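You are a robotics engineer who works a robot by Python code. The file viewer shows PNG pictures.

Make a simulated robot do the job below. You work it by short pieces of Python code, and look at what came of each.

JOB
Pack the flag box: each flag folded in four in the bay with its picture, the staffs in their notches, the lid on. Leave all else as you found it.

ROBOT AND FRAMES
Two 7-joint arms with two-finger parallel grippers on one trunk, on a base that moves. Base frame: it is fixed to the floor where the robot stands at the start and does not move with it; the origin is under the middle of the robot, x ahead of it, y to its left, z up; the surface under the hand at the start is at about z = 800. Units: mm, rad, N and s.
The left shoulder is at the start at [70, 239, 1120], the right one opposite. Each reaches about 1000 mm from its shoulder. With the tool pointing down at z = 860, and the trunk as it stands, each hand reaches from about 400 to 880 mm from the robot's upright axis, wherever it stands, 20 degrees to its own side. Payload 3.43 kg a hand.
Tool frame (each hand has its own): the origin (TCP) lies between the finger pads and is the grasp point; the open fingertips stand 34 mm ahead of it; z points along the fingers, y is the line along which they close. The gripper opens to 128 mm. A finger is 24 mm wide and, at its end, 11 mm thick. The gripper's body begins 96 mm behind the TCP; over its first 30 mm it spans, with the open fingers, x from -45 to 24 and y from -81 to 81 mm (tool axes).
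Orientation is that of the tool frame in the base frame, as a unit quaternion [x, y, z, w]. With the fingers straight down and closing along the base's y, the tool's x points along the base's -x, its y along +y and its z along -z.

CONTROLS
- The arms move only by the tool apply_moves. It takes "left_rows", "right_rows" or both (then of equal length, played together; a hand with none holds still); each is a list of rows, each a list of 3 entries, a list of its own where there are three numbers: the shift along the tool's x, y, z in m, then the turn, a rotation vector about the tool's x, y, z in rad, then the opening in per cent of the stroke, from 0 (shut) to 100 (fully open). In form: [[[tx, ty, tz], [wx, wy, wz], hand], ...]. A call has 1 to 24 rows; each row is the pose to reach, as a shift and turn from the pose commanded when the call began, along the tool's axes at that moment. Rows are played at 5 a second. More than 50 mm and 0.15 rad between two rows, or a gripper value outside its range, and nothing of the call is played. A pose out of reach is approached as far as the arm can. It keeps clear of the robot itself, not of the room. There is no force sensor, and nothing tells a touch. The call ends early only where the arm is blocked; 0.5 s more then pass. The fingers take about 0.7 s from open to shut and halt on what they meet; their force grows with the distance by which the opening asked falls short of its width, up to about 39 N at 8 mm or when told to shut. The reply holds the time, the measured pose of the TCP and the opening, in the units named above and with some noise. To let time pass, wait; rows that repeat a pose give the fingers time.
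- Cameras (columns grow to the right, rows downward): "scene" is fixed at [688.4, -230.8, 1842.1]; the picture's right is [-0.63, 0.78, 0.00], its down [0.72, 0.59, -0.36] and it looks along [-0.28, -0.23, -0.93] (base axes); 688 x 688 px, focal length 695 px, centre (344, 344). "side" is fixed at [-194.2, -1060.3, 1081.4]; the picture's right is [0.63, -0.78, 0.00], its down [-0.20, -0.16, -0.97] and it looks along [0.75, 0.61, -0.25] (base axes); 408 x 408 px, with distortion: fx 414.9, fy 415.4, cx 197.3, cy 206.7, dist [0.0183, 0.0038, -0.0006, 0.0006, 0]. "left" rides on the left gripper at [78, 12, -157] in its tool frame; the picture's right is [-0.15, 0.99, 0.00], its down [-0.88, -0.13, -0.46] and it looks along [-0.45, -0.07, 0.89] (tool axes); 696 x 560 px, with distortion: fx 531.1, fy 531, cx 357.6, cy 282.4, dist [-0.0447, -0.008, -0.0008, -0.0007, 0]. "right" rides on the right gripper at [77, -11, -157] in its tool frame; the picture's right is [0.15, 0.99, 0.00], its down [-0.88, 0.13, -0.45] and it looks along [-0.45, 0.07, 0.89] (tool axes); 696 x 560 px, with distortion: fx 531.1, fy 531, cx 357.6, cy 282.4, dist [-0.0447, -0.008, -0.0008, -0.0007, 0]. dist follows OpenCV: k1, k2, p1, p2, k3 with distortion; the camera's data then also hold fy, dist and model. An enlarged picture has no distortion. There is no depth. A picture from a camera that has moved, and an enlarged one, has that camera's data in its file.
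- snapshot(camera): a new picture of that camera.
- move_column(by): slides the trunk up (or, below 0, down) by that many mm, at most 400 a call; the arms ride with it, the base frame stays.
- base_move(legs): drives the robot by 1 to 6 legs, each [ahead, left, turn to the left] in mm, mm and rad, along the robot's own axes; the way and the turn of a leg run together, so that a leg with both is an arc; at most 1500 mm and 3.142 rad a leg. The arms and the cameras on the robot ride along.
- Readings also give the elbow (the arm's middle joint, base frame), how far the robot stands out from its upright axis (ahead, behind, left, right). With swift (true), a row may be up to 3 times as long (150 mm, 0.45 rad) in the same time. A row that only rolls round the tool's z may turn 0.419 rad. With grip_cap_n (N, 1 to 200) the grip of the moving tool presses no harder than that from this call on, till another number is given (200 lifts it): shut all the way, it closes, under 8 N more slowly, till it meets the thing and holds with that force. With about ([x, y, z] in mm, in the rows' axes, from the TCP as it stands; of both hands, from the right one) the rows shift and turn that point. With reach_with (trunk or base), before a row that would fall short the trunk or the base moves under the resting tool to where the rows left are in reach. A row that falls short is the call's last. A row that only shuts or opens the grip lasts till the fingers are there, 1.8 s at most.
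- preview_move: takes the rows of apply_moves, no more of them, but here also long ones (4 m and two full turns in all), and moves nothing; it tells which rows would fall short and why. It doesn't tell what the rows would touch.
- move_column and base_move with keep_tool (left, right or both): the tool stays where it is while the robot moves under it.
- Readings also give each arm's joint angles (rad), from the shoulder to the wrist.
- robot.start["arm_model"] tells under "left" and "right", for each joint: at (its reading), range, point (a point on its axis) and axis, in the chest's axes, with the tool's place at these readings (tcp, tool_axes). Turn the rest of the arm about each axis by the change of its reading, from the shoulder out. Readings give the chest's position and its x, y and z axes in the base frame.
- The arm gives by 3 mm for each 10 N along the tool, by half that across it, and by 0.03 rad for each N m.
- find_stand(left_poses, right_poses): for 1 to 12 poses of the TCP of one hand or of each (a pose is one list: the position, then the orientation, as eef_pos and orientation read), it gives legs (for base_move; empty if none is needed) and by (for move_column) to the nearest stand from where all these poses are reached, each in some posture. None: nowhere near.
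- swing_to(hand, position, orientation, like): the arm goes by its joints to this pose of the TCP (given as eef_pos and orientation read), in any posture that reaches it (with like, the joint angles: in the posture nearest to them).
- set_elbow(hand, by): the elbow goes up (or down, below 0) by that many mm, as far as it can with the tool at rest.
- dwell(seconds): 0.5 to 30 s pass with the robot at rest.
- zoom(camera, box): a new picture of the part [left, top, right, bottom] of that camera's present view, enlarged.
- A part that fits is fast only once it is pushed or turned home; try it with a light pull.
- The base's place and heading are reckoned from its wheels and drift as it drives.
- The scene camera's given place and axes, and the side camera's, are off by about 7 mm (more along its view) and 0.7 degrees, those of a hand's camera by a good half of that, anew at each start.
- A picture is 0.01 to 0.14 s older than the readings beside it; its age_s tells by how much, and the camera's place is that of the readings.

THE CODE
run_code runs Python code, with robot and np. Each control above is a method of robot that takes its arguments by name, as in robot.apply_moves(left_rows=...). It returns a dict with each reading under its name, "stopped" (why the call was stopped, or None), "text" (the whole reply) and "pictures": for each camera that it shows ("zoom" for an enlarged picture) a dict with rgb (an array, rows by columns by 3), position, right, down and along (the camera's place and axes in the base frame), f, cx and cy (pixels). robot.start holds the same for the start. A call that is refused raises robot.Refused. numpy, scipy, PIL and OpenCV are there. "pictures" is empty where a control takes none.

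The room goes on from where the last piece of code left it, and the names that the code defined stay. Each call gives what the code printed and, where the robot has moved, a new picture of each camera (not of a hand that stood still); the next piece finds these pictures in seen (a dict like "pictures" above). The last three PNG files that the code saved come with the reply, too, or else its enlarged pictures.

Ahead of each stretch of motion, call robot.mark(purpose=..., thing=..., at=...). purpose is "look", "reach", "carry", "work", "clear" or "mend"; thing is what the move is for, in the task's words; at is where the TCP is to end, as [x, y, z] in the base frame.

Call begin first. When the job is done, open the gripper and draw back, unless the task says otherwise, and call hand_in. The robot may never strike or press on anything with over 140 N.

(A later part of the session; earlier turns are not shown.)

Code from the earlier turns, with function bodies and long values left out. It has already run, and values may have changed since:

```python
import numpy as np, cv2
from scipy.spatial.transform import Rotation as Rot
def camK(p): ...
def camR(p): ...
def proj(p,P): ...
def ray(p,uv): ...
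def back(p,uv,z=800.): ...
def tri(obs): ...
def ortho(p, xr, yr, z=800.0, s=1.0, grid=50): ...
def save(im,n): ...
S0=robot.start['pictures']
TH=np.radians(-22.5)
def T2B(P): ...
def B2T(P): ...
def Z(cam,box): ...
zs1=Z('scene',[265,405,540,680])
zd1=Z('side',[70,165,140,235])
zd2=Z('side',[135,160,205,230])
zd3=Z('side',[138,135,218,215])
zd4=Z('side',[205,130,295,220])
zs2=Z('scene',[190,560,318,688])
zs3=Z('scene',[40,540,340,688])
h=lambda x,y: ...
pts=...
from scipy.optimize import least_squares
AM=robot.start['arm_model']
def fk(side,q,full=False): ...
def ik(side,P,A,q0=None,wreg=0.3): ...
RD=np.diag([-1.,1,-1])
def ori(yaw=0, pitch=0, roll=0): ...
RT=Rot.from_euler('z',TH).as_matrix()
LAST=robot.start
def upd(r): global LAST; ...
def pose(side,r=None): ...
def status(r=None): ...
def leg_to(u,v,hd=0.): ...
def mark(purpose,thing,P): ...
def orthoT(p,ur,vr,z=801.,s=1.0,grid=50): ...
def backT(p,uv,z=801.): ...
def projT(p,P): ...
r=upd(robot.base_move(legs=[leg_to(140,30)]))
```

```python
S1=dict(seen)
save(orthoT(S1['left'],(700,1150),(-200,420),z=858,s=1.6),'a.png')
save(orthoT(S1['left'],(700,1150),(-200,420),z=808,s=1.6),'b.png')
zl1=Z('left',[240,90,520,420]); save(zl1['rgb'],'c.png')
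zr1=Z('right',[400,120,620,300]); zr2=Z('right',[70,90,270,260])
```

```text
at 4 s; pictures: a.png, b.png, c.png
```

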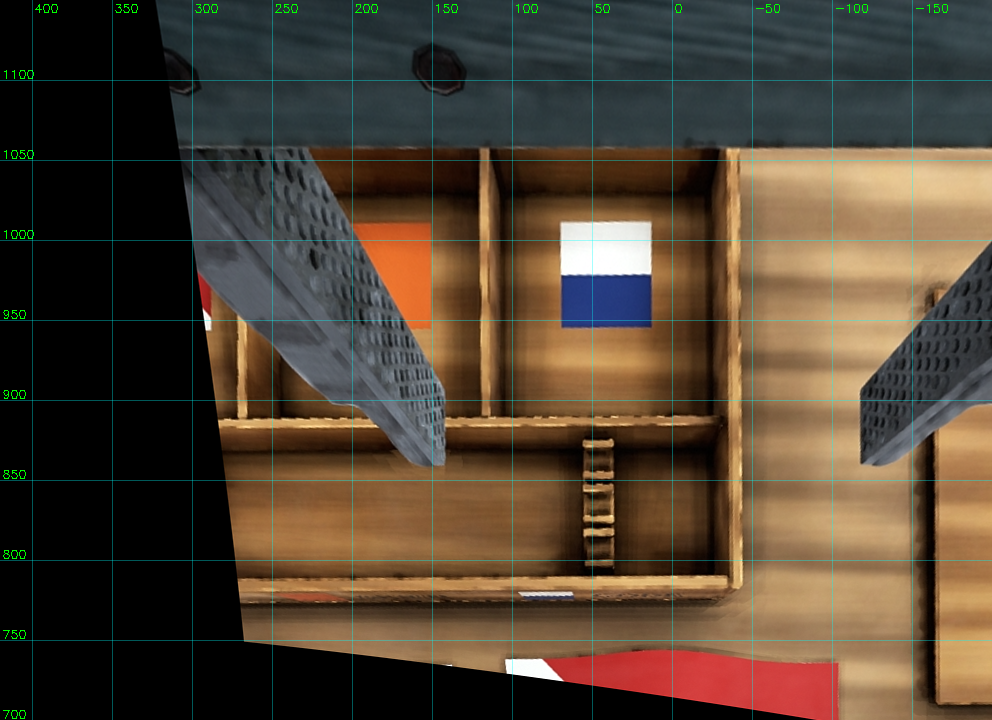

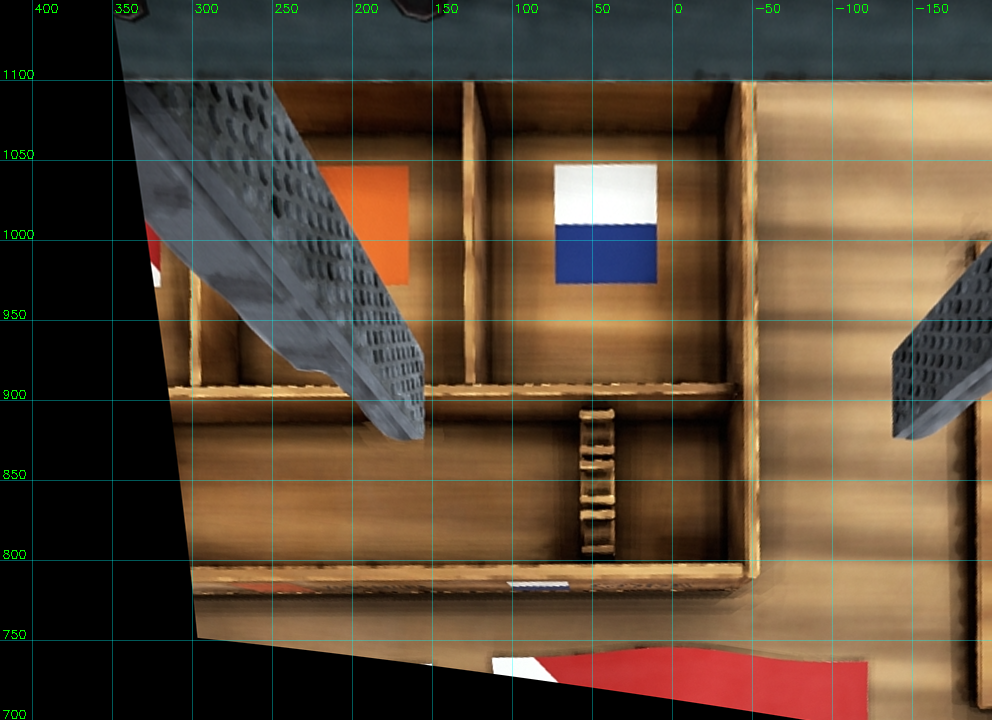

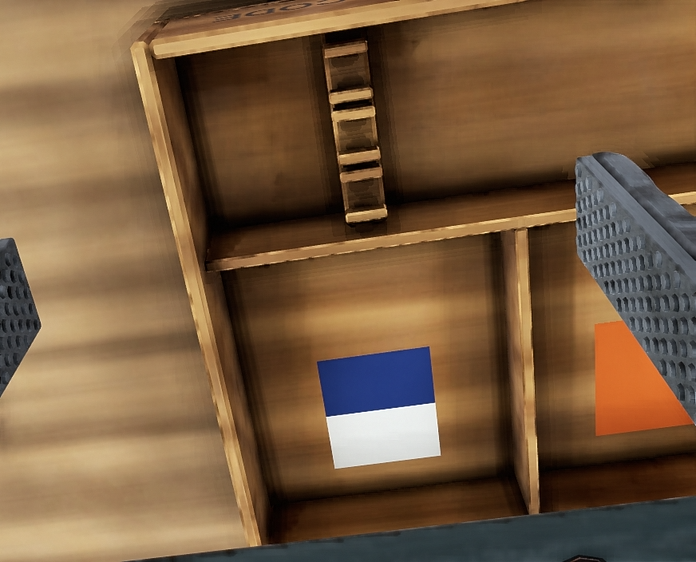

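```python
from scipy.spatial.transform import Slerp
from scipy.special import comb
CMD={}; GR={'left':128.,'right':128.}
def sync(*sides):
    for s in sides or ('left','right'): CMD[s]=pose(s)
def bez(c,n=200):
    c=np.array(c,float); k=len(c)-1; t=np.linspace(0,1,n)[:,None]
    return sum(comb(k,i)*t**i*(1-t)**(k-i)*c[i] for i in range(k+1))
def sm(x): x=np.clip(x,0,1); return x*x*(3-2*x)
def curve(side,pts,A1=None,g1=None,ra=(0,1),rg=(0,1),A0=None,g0=None):
    pts=np.array(pts,float); d=np.r_[0,np.cumsum(np.linalg.norm(np.diff(pts,axis=0),axis=1)+1e-9)]; d/=d[-1]
    A0=CMD[side][1] if A0 is None else A0; A1=A0 if A1 is None else A1
    g0=GR[side] if g0 is None else g0; g1=g0 if g1 is None else g1
    sl=Slerp([0,1],Rot.from_matrix([A0,A1]))
    def f(s):
        P=np.array([np.interp(s,d,pts[:,i]) for i in range(3)])
        a=float(np.clip((s-ra[0])/(ra[1]-ra[0]),0,1)); b=float(np.clip((s-rg[0])/(rg[1]-rg[0]),0,1))
        return P,sl(a).as_matrix(),g0+(g1-g0)*b
    return f
def go(side,ctrl,A1=None,g1=None,**k):
    return curve(side,bez([CMD[side][0]]+list(ctrl)),A1,g1,**k)
def prof(n,ease=(2,2)):
    w=np.ones(n)
    for i in range(n):
        w[i]=min(1,(i+1)/(ease[0]+1),(n-i)/(ease[1]+1))
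    return np.cumsum(w)/w.sum()
def sample(fs,vmax=46,wmax=0.135,ease=(1,2),nmin=1):
    for n in range(nmin,200):
        ss=prof(n,ease); out={k:[f(s) for s in ss] for k,f in fs.items()}; ok=True
        for k,L in out.items():
            prev=fs[k](0)
            for x in L:
                if np.linalg.norm(x[0]-prev[0])>vmax or Rot.from_matrix(prev[1].T@x[1]).magnitude()>wmax: ok=False
                prev=x
        if ok: return out
def rows_of(side,L):
    P0,A0=CMD[side]
    return [[[float(v) for v in A0.T@(P-P0)/1000],[float(v) for v in Rot.from_matrix(A0.T@A).as_rotvec()],float(np.clip(g/128*100,0,100))] for P,A,g in L]
def play(seq,**kw):
    n=len(next(iter(seq.values()))); k=int(np.ceil(n/24)); m=int(np.ceil(n/k))
    for i in range(0,n,m):
        r=upd(robot.apply_moves(**{s+'_rows':rows_of(s,L[i:i+m]) for s,L in seq.items()},**kw))
        for s,L in seq.items():
            x=L[i:i+m][-1]; CMD[s]=(np.array(x[0]),np.array(x[1])); GR[s]=x[2]
        if r['stopped']:
            print('STOPPED',r['stopped']); print(r['text']); sync(*seq.keys()); raise RuntimeError('stopped')
    return r
def prev(seq):
    n=len(next(iter(seq.values()))); idx=np.unique(np.linspace(0,n-1,min(n,24)).round().astype(int))
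    r=robot.preview_move(**{s+'_rows':rows_of(s,[L[i] for i in idx]) for s,L in seq.items()}); print(n,'rows;',r['text']); return r
def cat(*seqs): return {k:sum((s[k] for s in seqs),[]) for k in seqs[0]}
sync()
PL=np.array([720,-3,895.]); PR=np.array([480,1,895.])
seq=sample({'left':go('left',[[730,0,1020],PL],ori(),56),'right':go('right',[[480,-150,1100],[480,0,1020],PR],ori(),56)})
prev(seq)
```

```text
14 rows; right hand would fall short: row 5, 6, 7, 8, 9, 10, 11, 12, 13, 14 (row 5: joint 4 at its end (1 is at the shoulder); short by 12.0 mm and 0.0 rad; another posture of the arm reaches the last pose; with reach_with the robot looks for a place from which the rows are in reach)
at 4 s; pictures: scene, side
```

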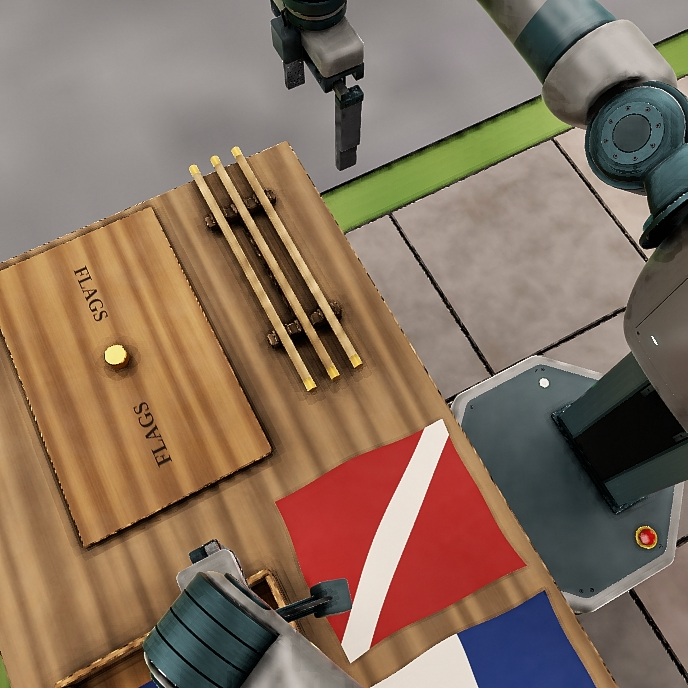

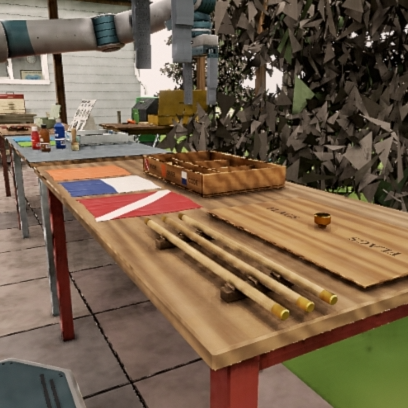

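```python
seq=sample({'left':go('left',[[740,0,1020],PL],ori(),56),'right':go('right',[[590,-300,1080],[520,-20,1000],PR],ori(),56)})
prev(seq)
for L in seq['right']: print(L[0],end=' ')
ext={'left':[(np.array(p,float),ori(0,0,rl),0) for p,rl in [([720,-3,832],0),([720,-3,950],0),([720,60,850],-30),([720,-60,850],30)]],
     'right':[(np.array(p,float),ori(0,0,rl),0) for p,rl in [([480,1,832],0),([480,1,950],0),([480,60,850],-30),([480,-60,850],30)]]}
r=prev(cat(seq,ext))
```

```text
14 rows; right hand would fall short: row 10, 11, 12, 13, 14 (row 10: joint 1, 2 at its end (1 is at the shoulder); short by 22.0 mm and 0.0 rad; another posture of the arm reaches the last pose; with reach_with the robot looks for a place from which the rows are in reach)
[ 492.59 -445.26 1148.4 ] [ 510.48 -407.48 1131.99] [ 523.55 -367.77 1115.55] [ 532.38 -326.93 1099.06] [ 537.51 -285.53 1082.36] [ 539.39 -244.   1065.3 ] [ 538.38 -202.7  1047.64] [ 534.74 -161.94 1029.07] [ 528.64 -122.13 1009.15] [520.13 -83.84 987.24] [509.16 -48.16 962.27] [495.61 -17.59 932.38] [485.3   -3.11 908.37] [480.   1. 895.] 18 rows; right hand would fall short: row 10, 11, 12, 13, 14, 15, 16, 17, 18 (row 10: joint 1, 2 at its end (1 is at the shoulder); short by 22.0 mm and 0.0 rad; another posture of the arm reaches the last pose; with reach_with the robot looks for a place from which the rows are in reach)
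at 4 s; pictures: scene, side
```

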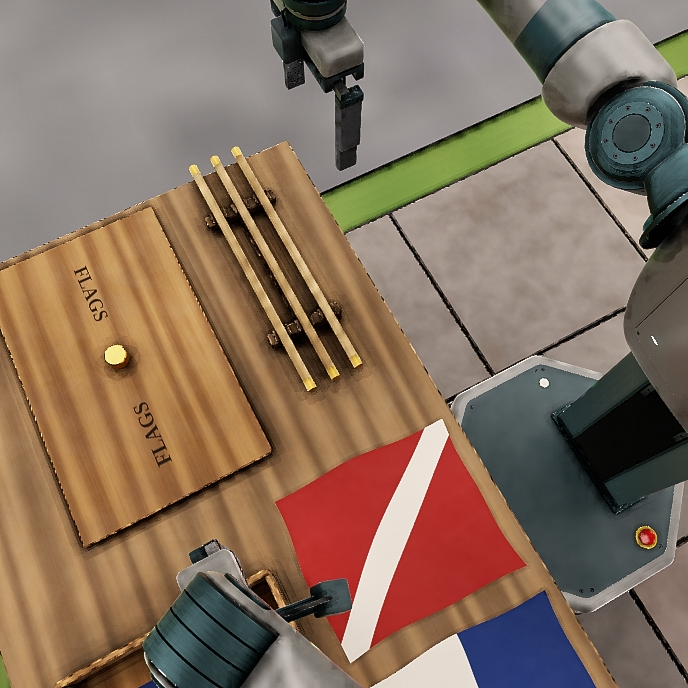

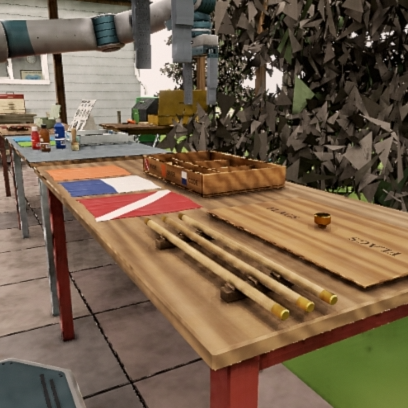

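```python
def chestT(r=None):
    r=r or LAST
    return RT.T@np.array(r['chest position']), RT.T@np.array(r['chest axes']).T
def ikT(side,P,A,q0=None):
    c,C=chestT(); return ik(side,C.T@(np.array(P,float)-c),C.T@A,q0)
def fkT(side,q):
    c,C=chestT(); P,A,pts=fk(side,q,True); return c+C@P,C@A,pts@C.T+c
for s in ('left','right'): print(fkT(s,LAST[s+'_joint angles'])[0],pose(s)[0])
qg,e=ikT('right',[482,0,960],ori(),[1.5,0.22,-1.52,2.35,-1.6,1.63,-1.0]); print(qg,e)
q0=np.array(LAST['right_joint angles'])
for t in np.linspace(0,1,9):
    P,A,p=fkT('right',q0+(qg-q0)*t); print(P,A[:,2],'elbow',p[3],'wrist',p[5])
```

```text
[ 802.55   32.4  1095.79] [ 805.52   28.75 1094.  ]
[ 477.84 -461.04 1159.8 ] [ 481.69 -463.12 1156.6 ]
[ 1.47  0.31 -1.56  2.41 -1.65  1.63 -1.04] 5.887588652894378e-05
[ 477.84 -461.04 1159.8 ] [ 0.  0. -1.] elbow [ 231.54 -635.84 1243.08] wrist [ 477.79 -461.37 1395.81]
[ 511.12 -414.12 1110.15] [-0.02  0.09 -1.  ] elbow [ 283.09 -629.65 1194.97] wrist [ 515.07 -434.66 1345.23]
[ 538.7  -353.07 1071.09] [-0.04  0.15 -0.99] elbow [ 340.54 -611.13 1157.43] wrist [ 547.82 -387.83 1304.34]
[ 556.64 -283.17 1042.28] [-0.06  0.18 -0.98] elbow [ 400.53 -581.04 1132.03] wrist [ 571.12 -325.77 1273.96]
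[ 562.38 -210.36 1021.73] [-0.08  0.19 -0.98] elbow [ 459.55 -540.52 1119.43] wrist [ 581.14 -254.47 1252.82]
[ 555.3  -140.69 1006.32] [-0.09  0.17 -0.98] elbow [ 514.17 -491.06 1119.32] wrist [ 575.88 -180.41 1238.05]
[536.93 -79.67 992.63] [-0.08  0.13 -0.99] elbow [ 561.31 -434.34 1130.54] wrist [ 555.59 -109.89 1225.95]
[510.83 -31.78 977.75] [-0.05  0.07 -1.  ] elbow [ 598.43 -372.22 1151.18] wrist [ 522.82  -48.37 1212.87]
[482.02  -0.01 960.01] [-0. -0. -1.] elbow [ 623.72 -306.62 1178.78] wrist [ 481.97    0.01 1196.02]
at 4 s; pictures: none, as the robot has not moved
```

```python
def swing(side,P,A,like=None):
    kw={} if like is None else {'like':[float(x) for x in like]}
    r=upd(robot.swing_to(hand=side,position=[float(x) for x in RT@np.array(P,float)],orientation=[float(x) for x in Rot.from_matrix(RT@A).as_quat()],**kw)); sync(side); return r
mark('reach','diver flag',[480,1,832])
swing('right',[482,0,975],ori(),qg); status()
sync()
seq=sample({'left':go('left',[[735,0,1010],PL],ori(),56),'right':go('right',[PR],ori(),56)})
r=prev(seq)
if 'short' not in r['text']:
    play(seq); status()
```

```text
left [ 805.65   29.99 1093.5 ] z [-0.  0. -1.] y [-0.  1.  0.] grip 127.7 q [1.695, 0.178, -1.45, 1.297, -1.492, 1.74, -2.009]
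right [483.58  -1.23 973.7 ] z [-0. -0. -1.] y [-0.  1. -0.] grip 128.0 q [1.501, 0.307, -1.52, 2.421, -1.593, 1.641, -1.028]
base [138.82  33.04] 0.269237548924058 chest 1217.8 stopped None t 8.3
7 rows; every row is in reach
left [719.46  -3.11 896.1 ] z [-0.  0. -1.] y [-0.  1.  0.] grip 56.0 q [1.429, 0.194, -1.6, 1.597, -1.712, 1.518, -1.733]
right [477.78   1.02 896.6 ] z [ 0.  0. -1.] y [-0.  1.  0.] grip 56.0 q [1.356, 0.311, -1.658, 2.403, -1.831, 1.62, -1.047]
base [138.82  33.04] 0.269237548924058 chest 1217.8 stopped None t 10.7
at 11 s; pictures: scene, right, left, side
```

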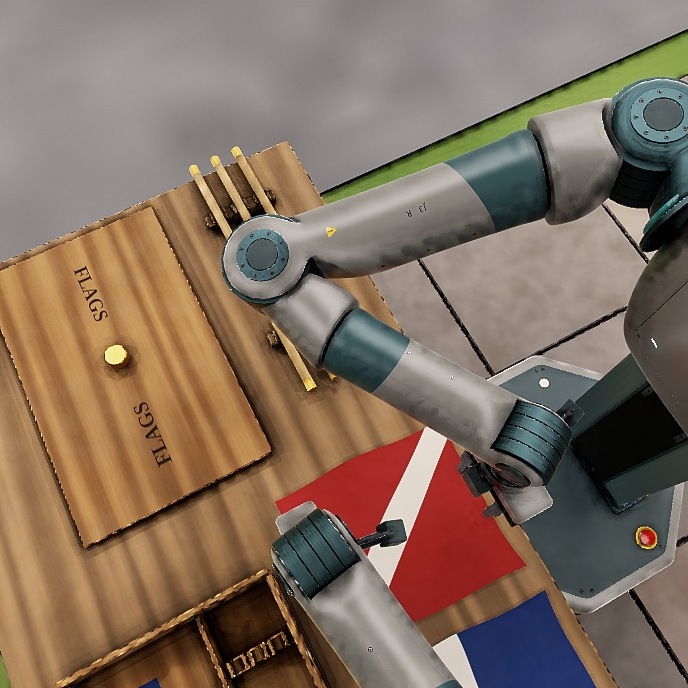

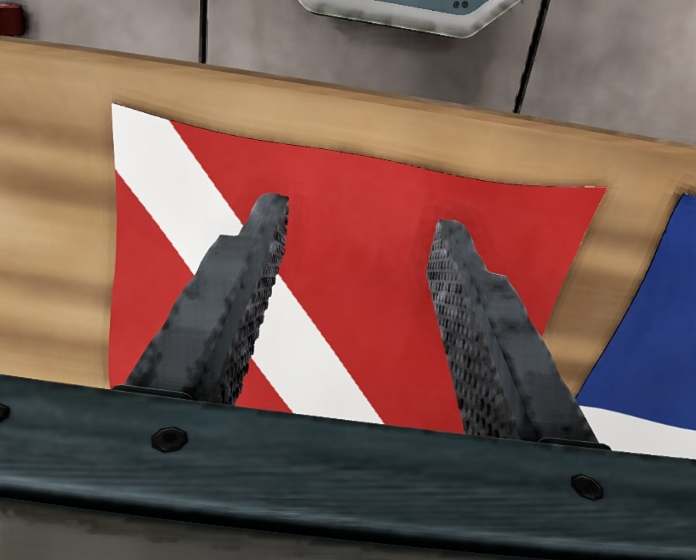

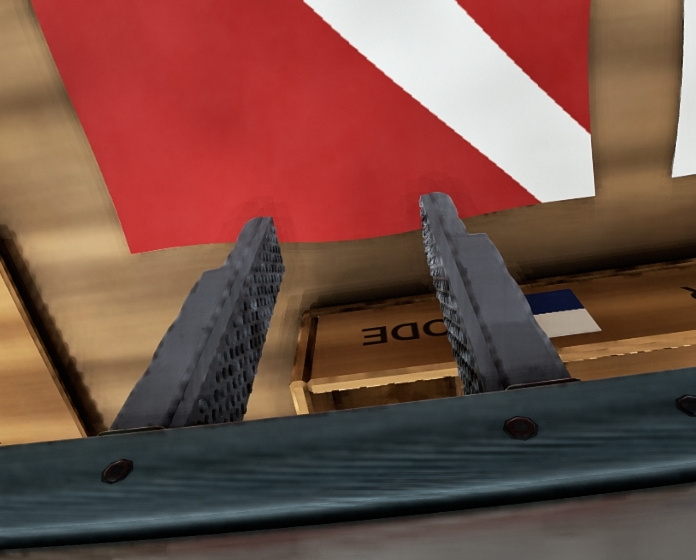

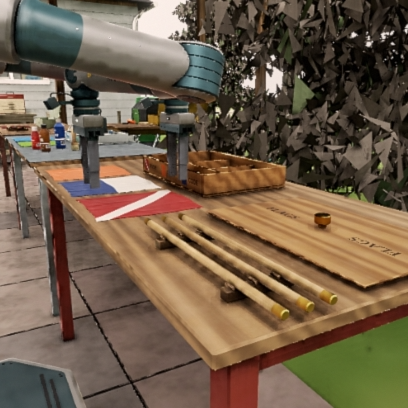

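```python
S2=dict(seen)
for z in (801,):
    print('near',backT(S2['right'],[(112,102),(606,187)],z)); print('far',backT(S2['left'],[(131,253),(595,196)],z))
print(B2T(tri([(S2['left'],(131,253)),(S1['left'],(151,59))])[0]), B2T(tri([(S2['left'],(595,196)),(S1['left'],(454,15))])[0]))
print(B2T(tri([(S2['right'],(112,102)),(S0['right'],(605,209))])[0]))
def tipsproj(p,side,r=None):
    P,A=pose(side,r); g=(r or LAST)[side+'_grip_width']
    return projT(p,[P+A@np.array([x,y*g/2,34]) for y in (-1,1) for x in (12,-12)])
ims=[]
for s in ('left','right'):
    z=Z(s,[230,150,490,330]); im=z['rgb'].copy()
    for uv in tipsproj(z,s): cv2.circle(im,(int(uv[0]),int(uv[1])),3,(0,255,0),1)
    ims.append(im)
save(np.hstack(ims),'a.png')
z=Z('side',[70,120,200,230]); save(cv2.resize(z['rgb'],None,fx=2,fy=2),'b.png')
```

```text
near [[ 453.62 -117.04  801.  ]
 [ 458.75  121.86  801.  ]]
far [[ 735.55 -122.51  801.  ]
 [ 738.88  113.3   801.  ]]
[ 736.71 -125.18  797.31] [740.09 114.6  797.85]
[ 455.38 -117.59  799.31]
at 11 s; pictures: a.png, b.png
```

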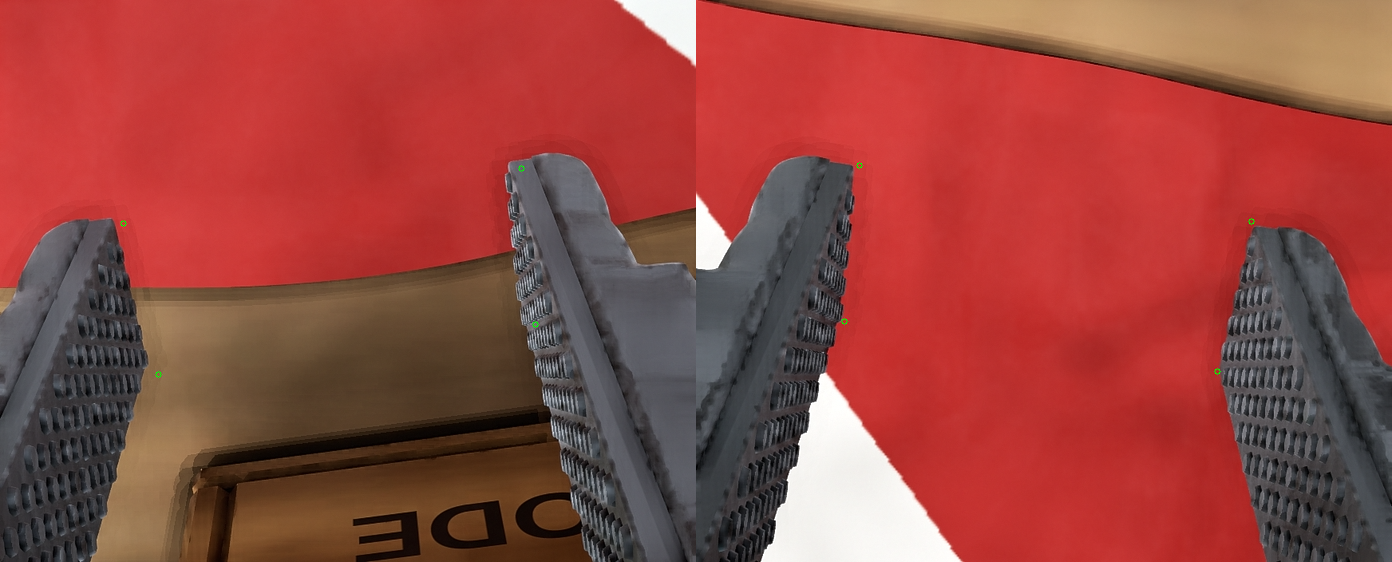

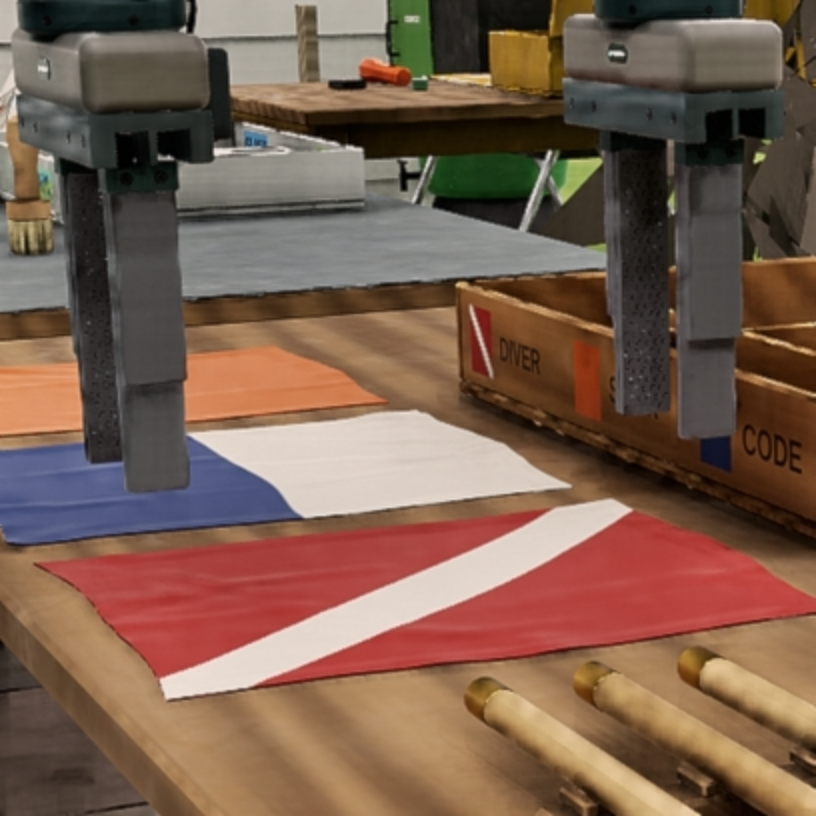

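```python
sync()
PL=np.array([724,-2.5,833.]); PR=np.array([478,2.3,833.])
seq=sample({'left':go('left',[[724,-2.5,860],PL],ori(),56),'right':go('right',[[478,2.3,860],PR],ori(),56)},vmax=22,ease=(0,3))
play(seq); status()
z=Z('side',[70,140,200,240]); save(cv2.resize(z['rgb'],None,fx=2,fy=2),'b.png')
```

```text
left [723.67  -2.56 834.9 ] z [ 0. -0. -1.] y [-0.  1. -0.] grip 56.0 q [1.353, 0.185, -1.649, 1.538, -1.789, 1.443, -1.766]
right [481.28   3.55 835.6 ] z [-0. -0. -1.] y [-0.  1. -0.] grip 56.0 q [1.258, 0.318, -1.754, 2.33, -1.981, 1.581, -1.103]
base [138.82  33.04] 0.269237548924058 chest 1217.7 stopped None t 12.1
at 12 s; pictures: scene, right, left, side, b.png
```

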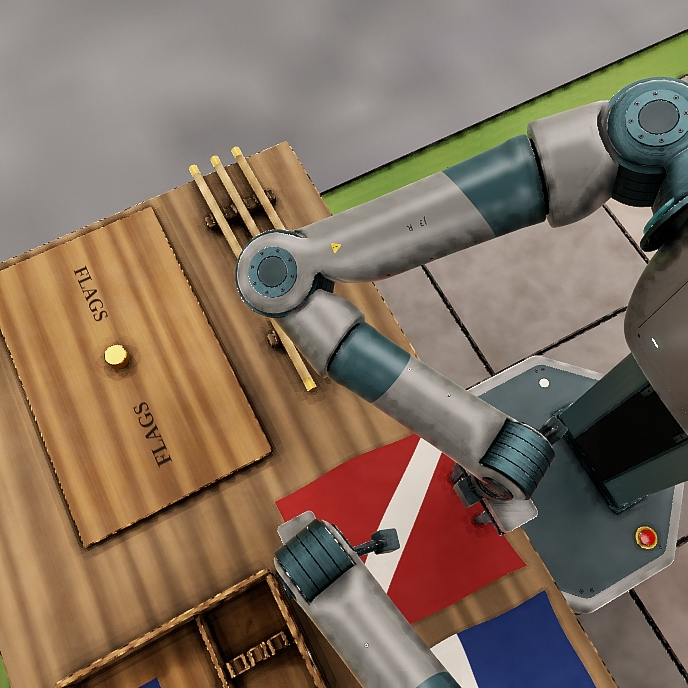

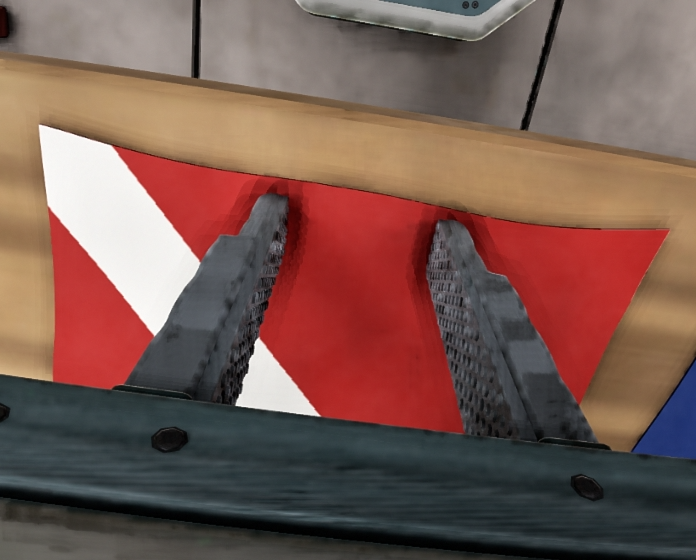

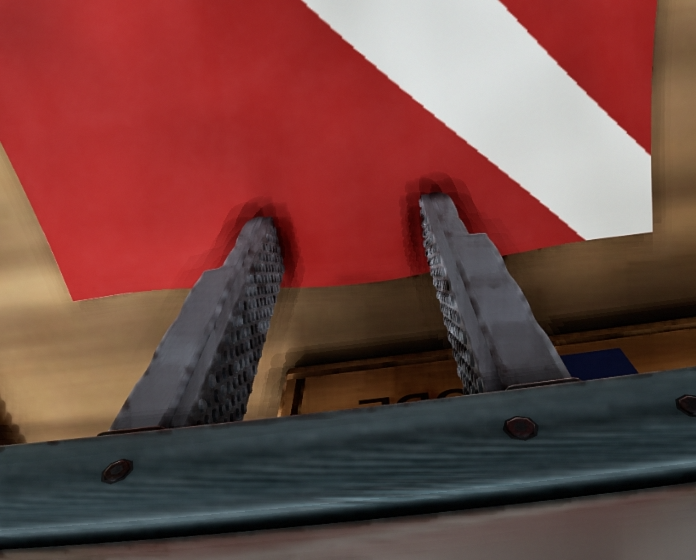

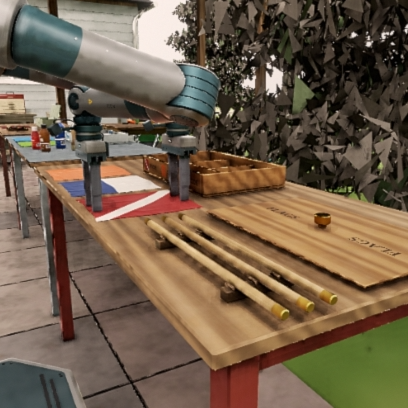

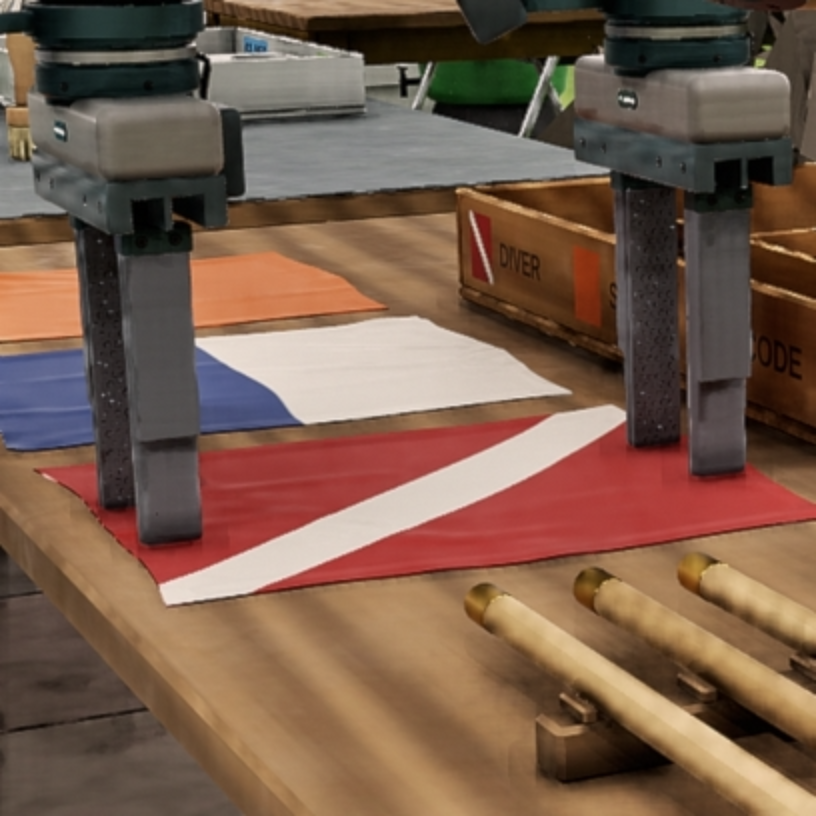

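```python
def hold(sides,gs,dz=0):
    return {s:[(CMD[s][0]+[0,0,dz],CMD[s][1],g) for g in gs] for s in sides}
mark('work','diver flag',[724,-2.5,833])
play(hold(('left','right'),[44,32,20,8,0],dz=-0.5)); status()
def sidez(box,n='b.png'):
    z=Z('side',box); save(cv2.resize(z['rgb'],None,fx=2,fy=2,interpolation=cv2.INTER_CUBIC),n); return z
sidez([70,140,200,240]);
```

```text
left [722.37  -1.8  835.8 ] z [ 0.  0. -1.] y [0. 1. 0.] grip 2.4 q [1.353, 0.182, -1.651, 1.534, -1.789, 1.445, -1.77]
right [481.32   3.45 835.6 ] z [-0.  0. -1.] y [-0.  1.  0.] grip 6.6 q [1.257, 0.321, -1.752, 2.33, -1.981, 1.578, -1.107]
base [138.82  33.04] 0.269237548924058 chest 1217.5 stopped None t 15.1
at 15 s; pictures: scene, right, left, side, b.png
```

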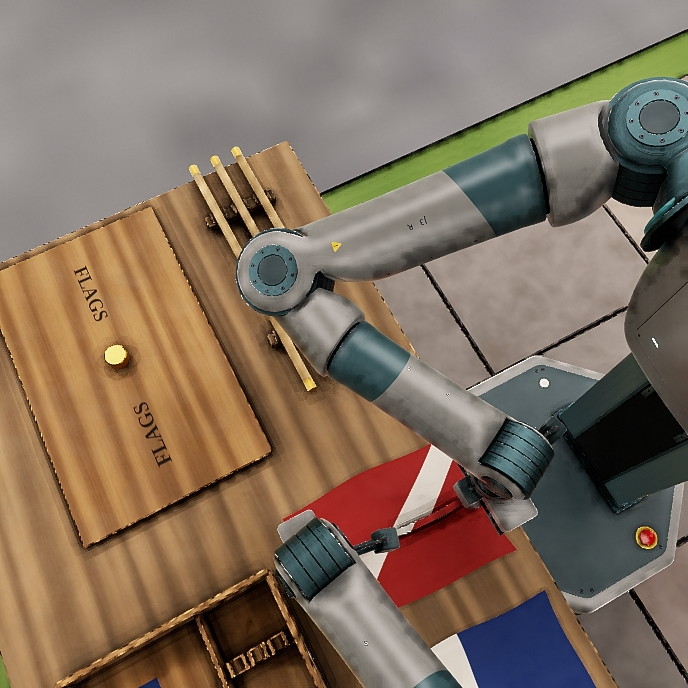

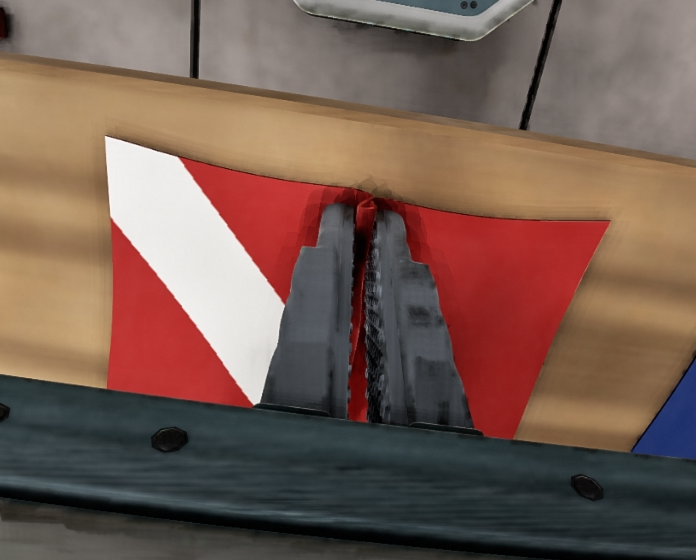

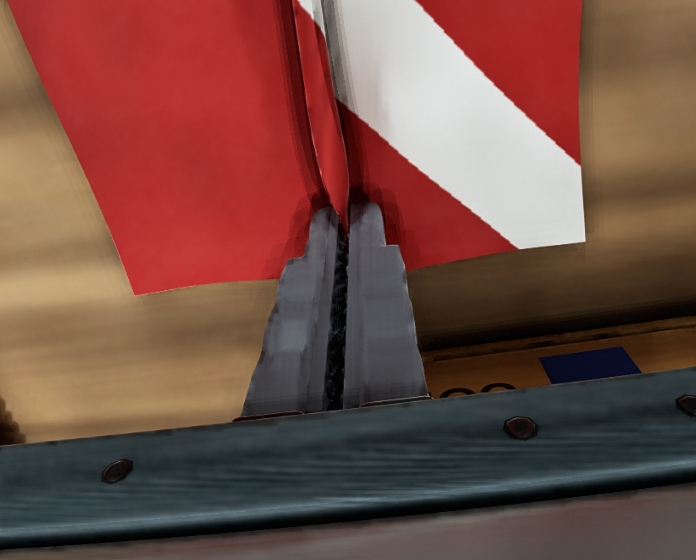

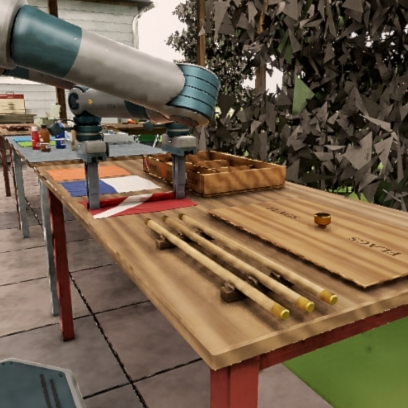

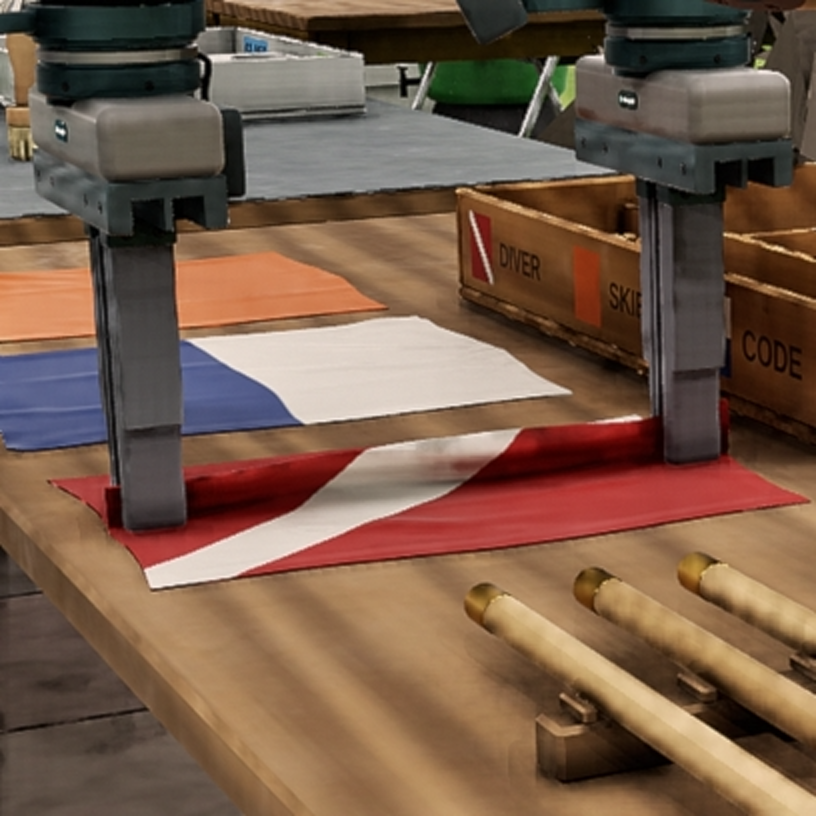

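```python
z=Z('right',[310,160,420,260]); save(z['rgb'],'a.png')
mark('work','diver flag',[724,-2.5,945])
seq=sample({s:go(s,[CMD[s][0]+[0,0,108]]) for s in ('left','right')},vmax=25,ease=(2,2))
play(seq); status(); sidez([70,110,210,240]);
```

```text
left [721.89  -1.67 939.8 ] z [ 0.  0. -1.] y [-0.  1.  0.] grip 2.4 q [1.489, 0.199, -1.564, 1.607, -1.656, 1.564, -1.735]
right [479.99   3.77 940.3 ] z [-0.  0. -1.] y [-0.  1.  0.] grip 6.2 q [1.429, 0.298, -1.583, 2.416, -1.703, 1.635, -1.025]
base [138.82  33.04] 0.269237548924058 chest 1218.4 stopped None t 17.1
at 17 s; pictures: scene, right, left, side, a.png, b.png
```

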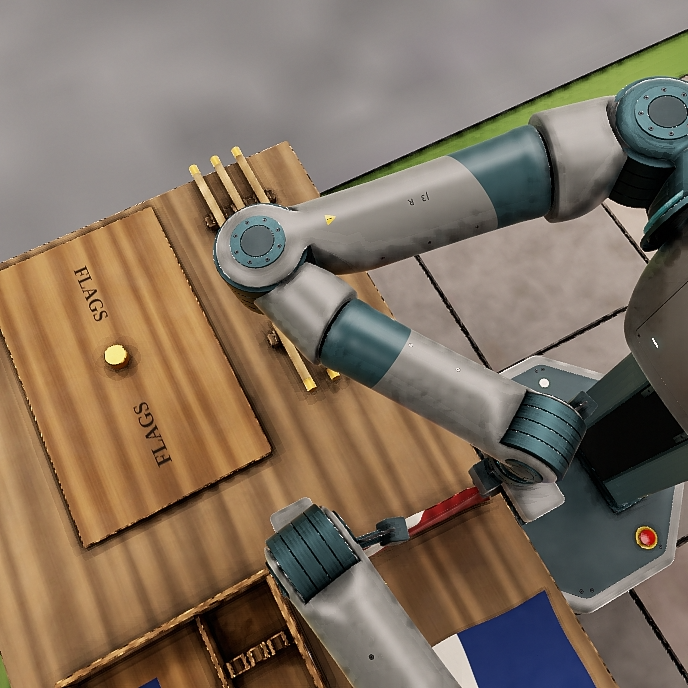

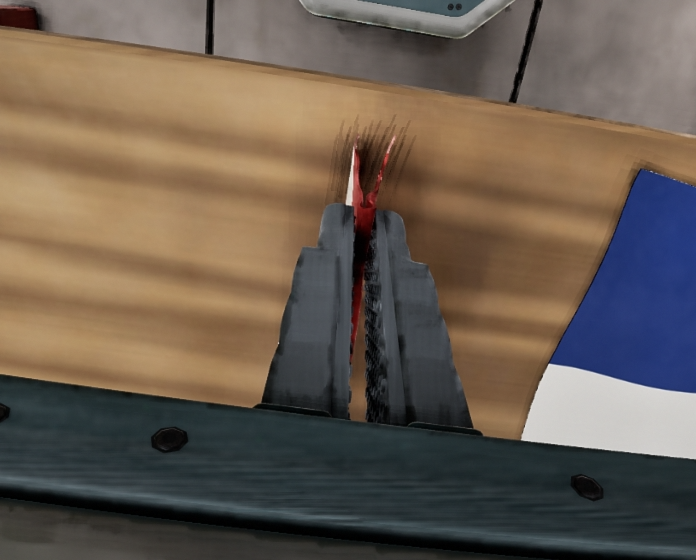

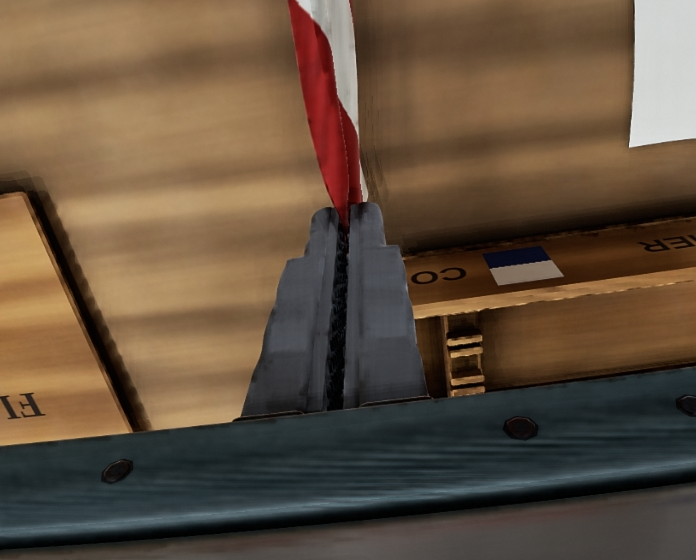

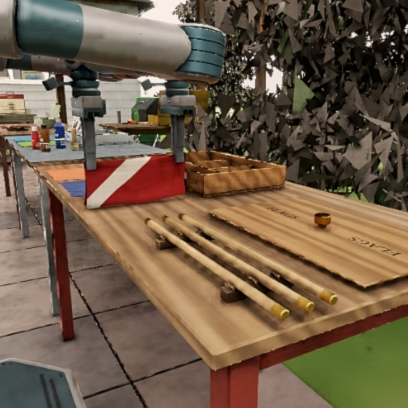

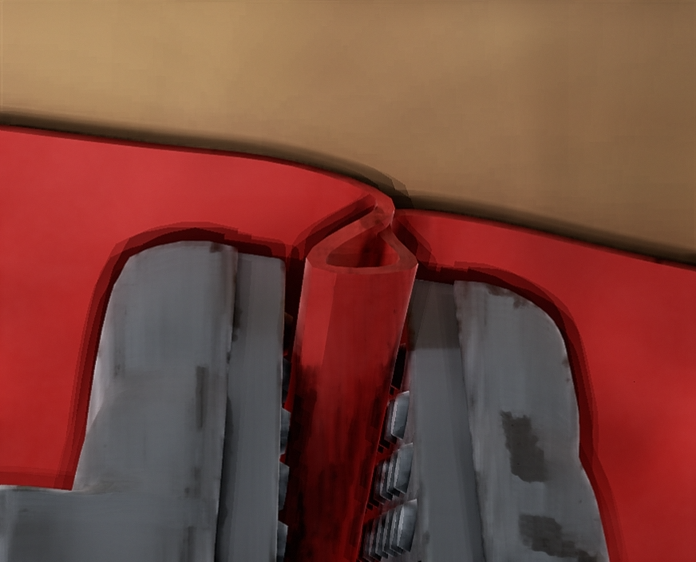

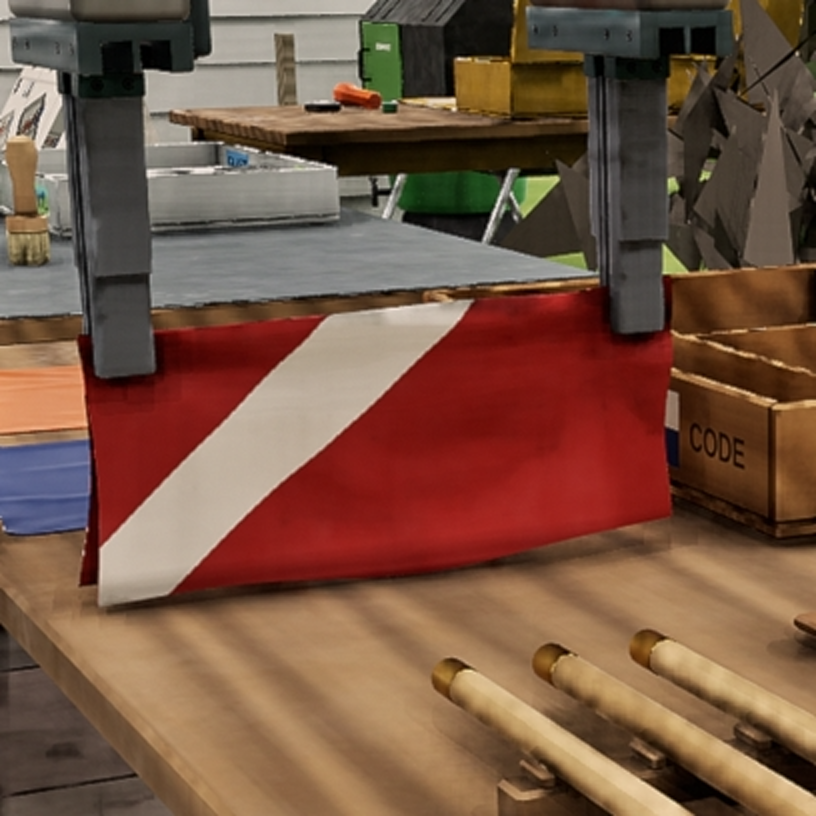

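```python
def tipcurve(side,ctrl,A1,g1=None,**k):
    P0,A0=CMD[side]; t0=P0+34*A0[:,2]
    f=curve(side,bez([t0]+[np.array(c,float) for c in ctrl]),A1,g1,**k)
    def F(s):
        P,A,g=f(s); return P-34*A[:,2],A,g
    return F
def tip(side,r=None):
    P,A=pose(side,r); return P+34*A[:,2]
fs={}
for s in ('left','right'):
    t0=CMD[s][0]+34*CMD[s][1][:,2]; du=0 if s=='left' else 2
    fs[s]=tipcurve(s,[[t0[0],t0[1]+35,882],[t0[0],t0[1]+78,852],[t0[0]+du,t0[1]+100,816]],ori(0,0,-35),ra=(0.1,1))
seq=sample(fs,vmax=16,ease=(1,2))
r=prev(seq)
if 'short' not in r['text']:
    mark('work','diver flag',seq['left'][-1][0])
    play(seq); status(); print(tip('left'),tip('right')); sidez([70,130,200,240]);
```

```text
12 rows; every row is in reach
left [721.92 117.94 845.7 ] z [ 0.01 -0.58 -0.82] y [ 0.    0.82 -0.58] grip 2.4 q [1.11, 0.702, -1.388, 1.761, -1.588, 1.0, -2.22]
right [482.48 122.68 842.9 ] z [ 0.   -0.57 -0.82] y [ 0.01  0.82 -0.57] grip 2.5 q [1.431, -0.328, -1.963, 1.669, -1.473, 1.789, -1.098]
base [138.79  33.13] 0.269237548924058 chest 1219.2 stopped None t 23.0
[722.11  98.36 817.91] [482.53 103.19 815.04]
at 23 s; pictures: scene, right, left, side, b.png
```

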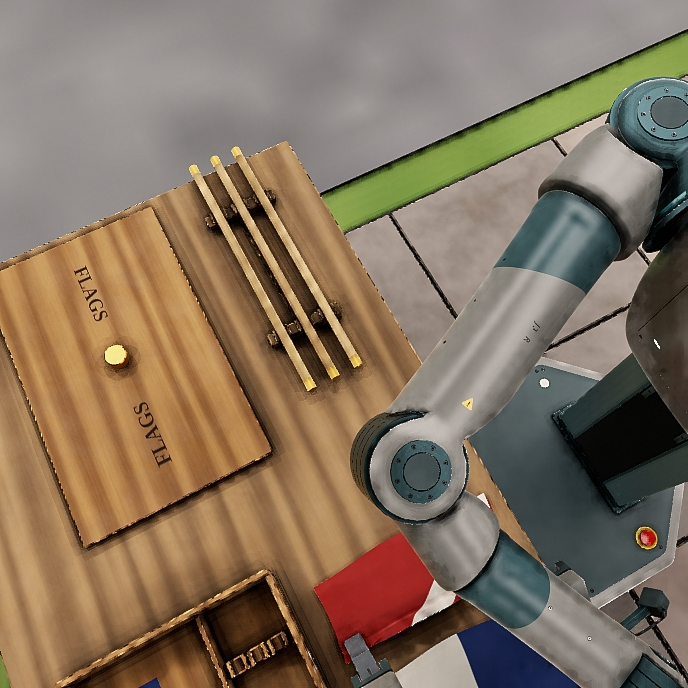

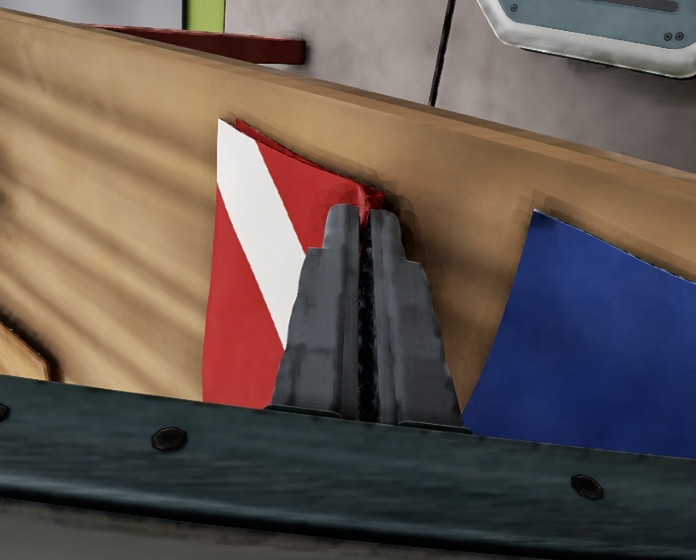

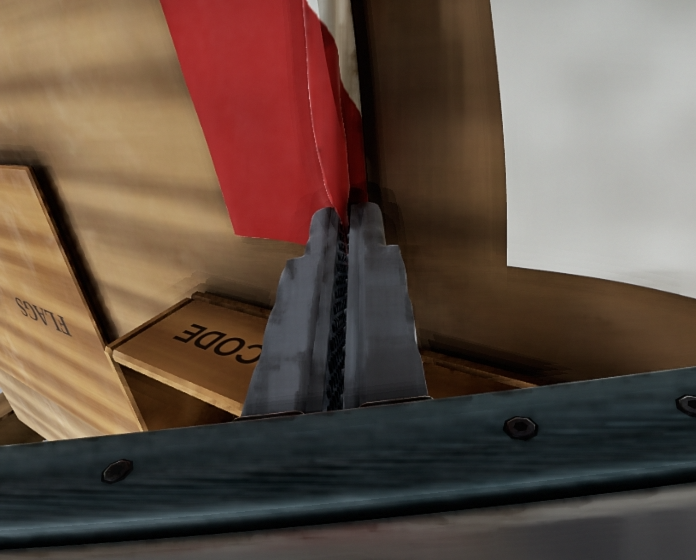

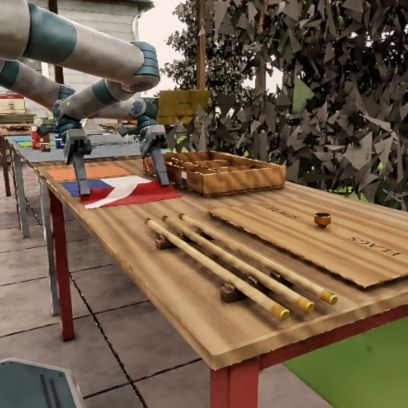

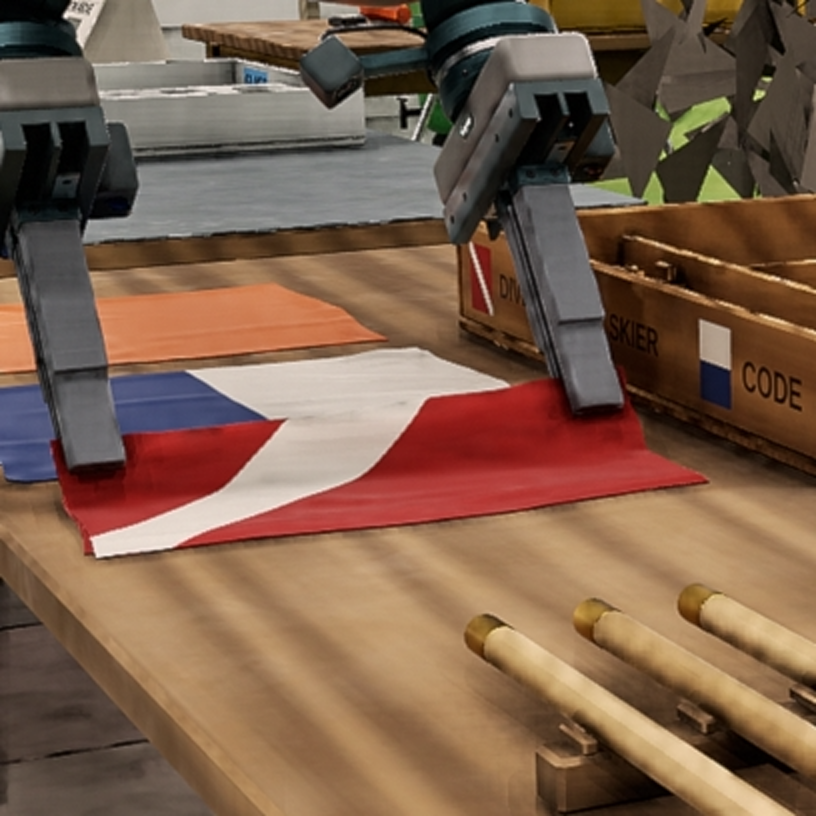

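```python
seq={}
for s in ('left','right'):
    P,A=CMD[s]
    seq[s]=[(P+[0,0,1],A,16),(P+[0,8,5],A,20),(P+[0,20,14],A,20),(P+[0,29,30],ori(0,0,-29),22),(P+[0,28,52],ori(0,0,-22),24)]
r=prev(seq)
if 'short' not in r['text']:
    mark('clear','diver flag',seq['left'][-1][0])
    play(seq); status(); sidez([70,130,200,240]);
```

```text
5 rows; every row is in reach
left [724.15 148.09 896.7 ] z [ 0.   -0.38 -0.93] y [-0.    0.93 -0.38] grip 24.5 q [1.276, 0.695, -1.428, 1.831, -1.634, 1.234, -2.053]
right [481.18 151.69 895.2 ] z [ 0.   -0.38 -0.93] y [ 0.    0.93 -0.38] grip 23.7 q [1.508, -0.262, -1.808, 1.801, -1.499, 1.71, -1.061]
base [138.82  33.04] 0.269237548924058 chest 1219.2 stopped None t 25.5
at 26 s; pictures: scene, right, left, side, b.png
```

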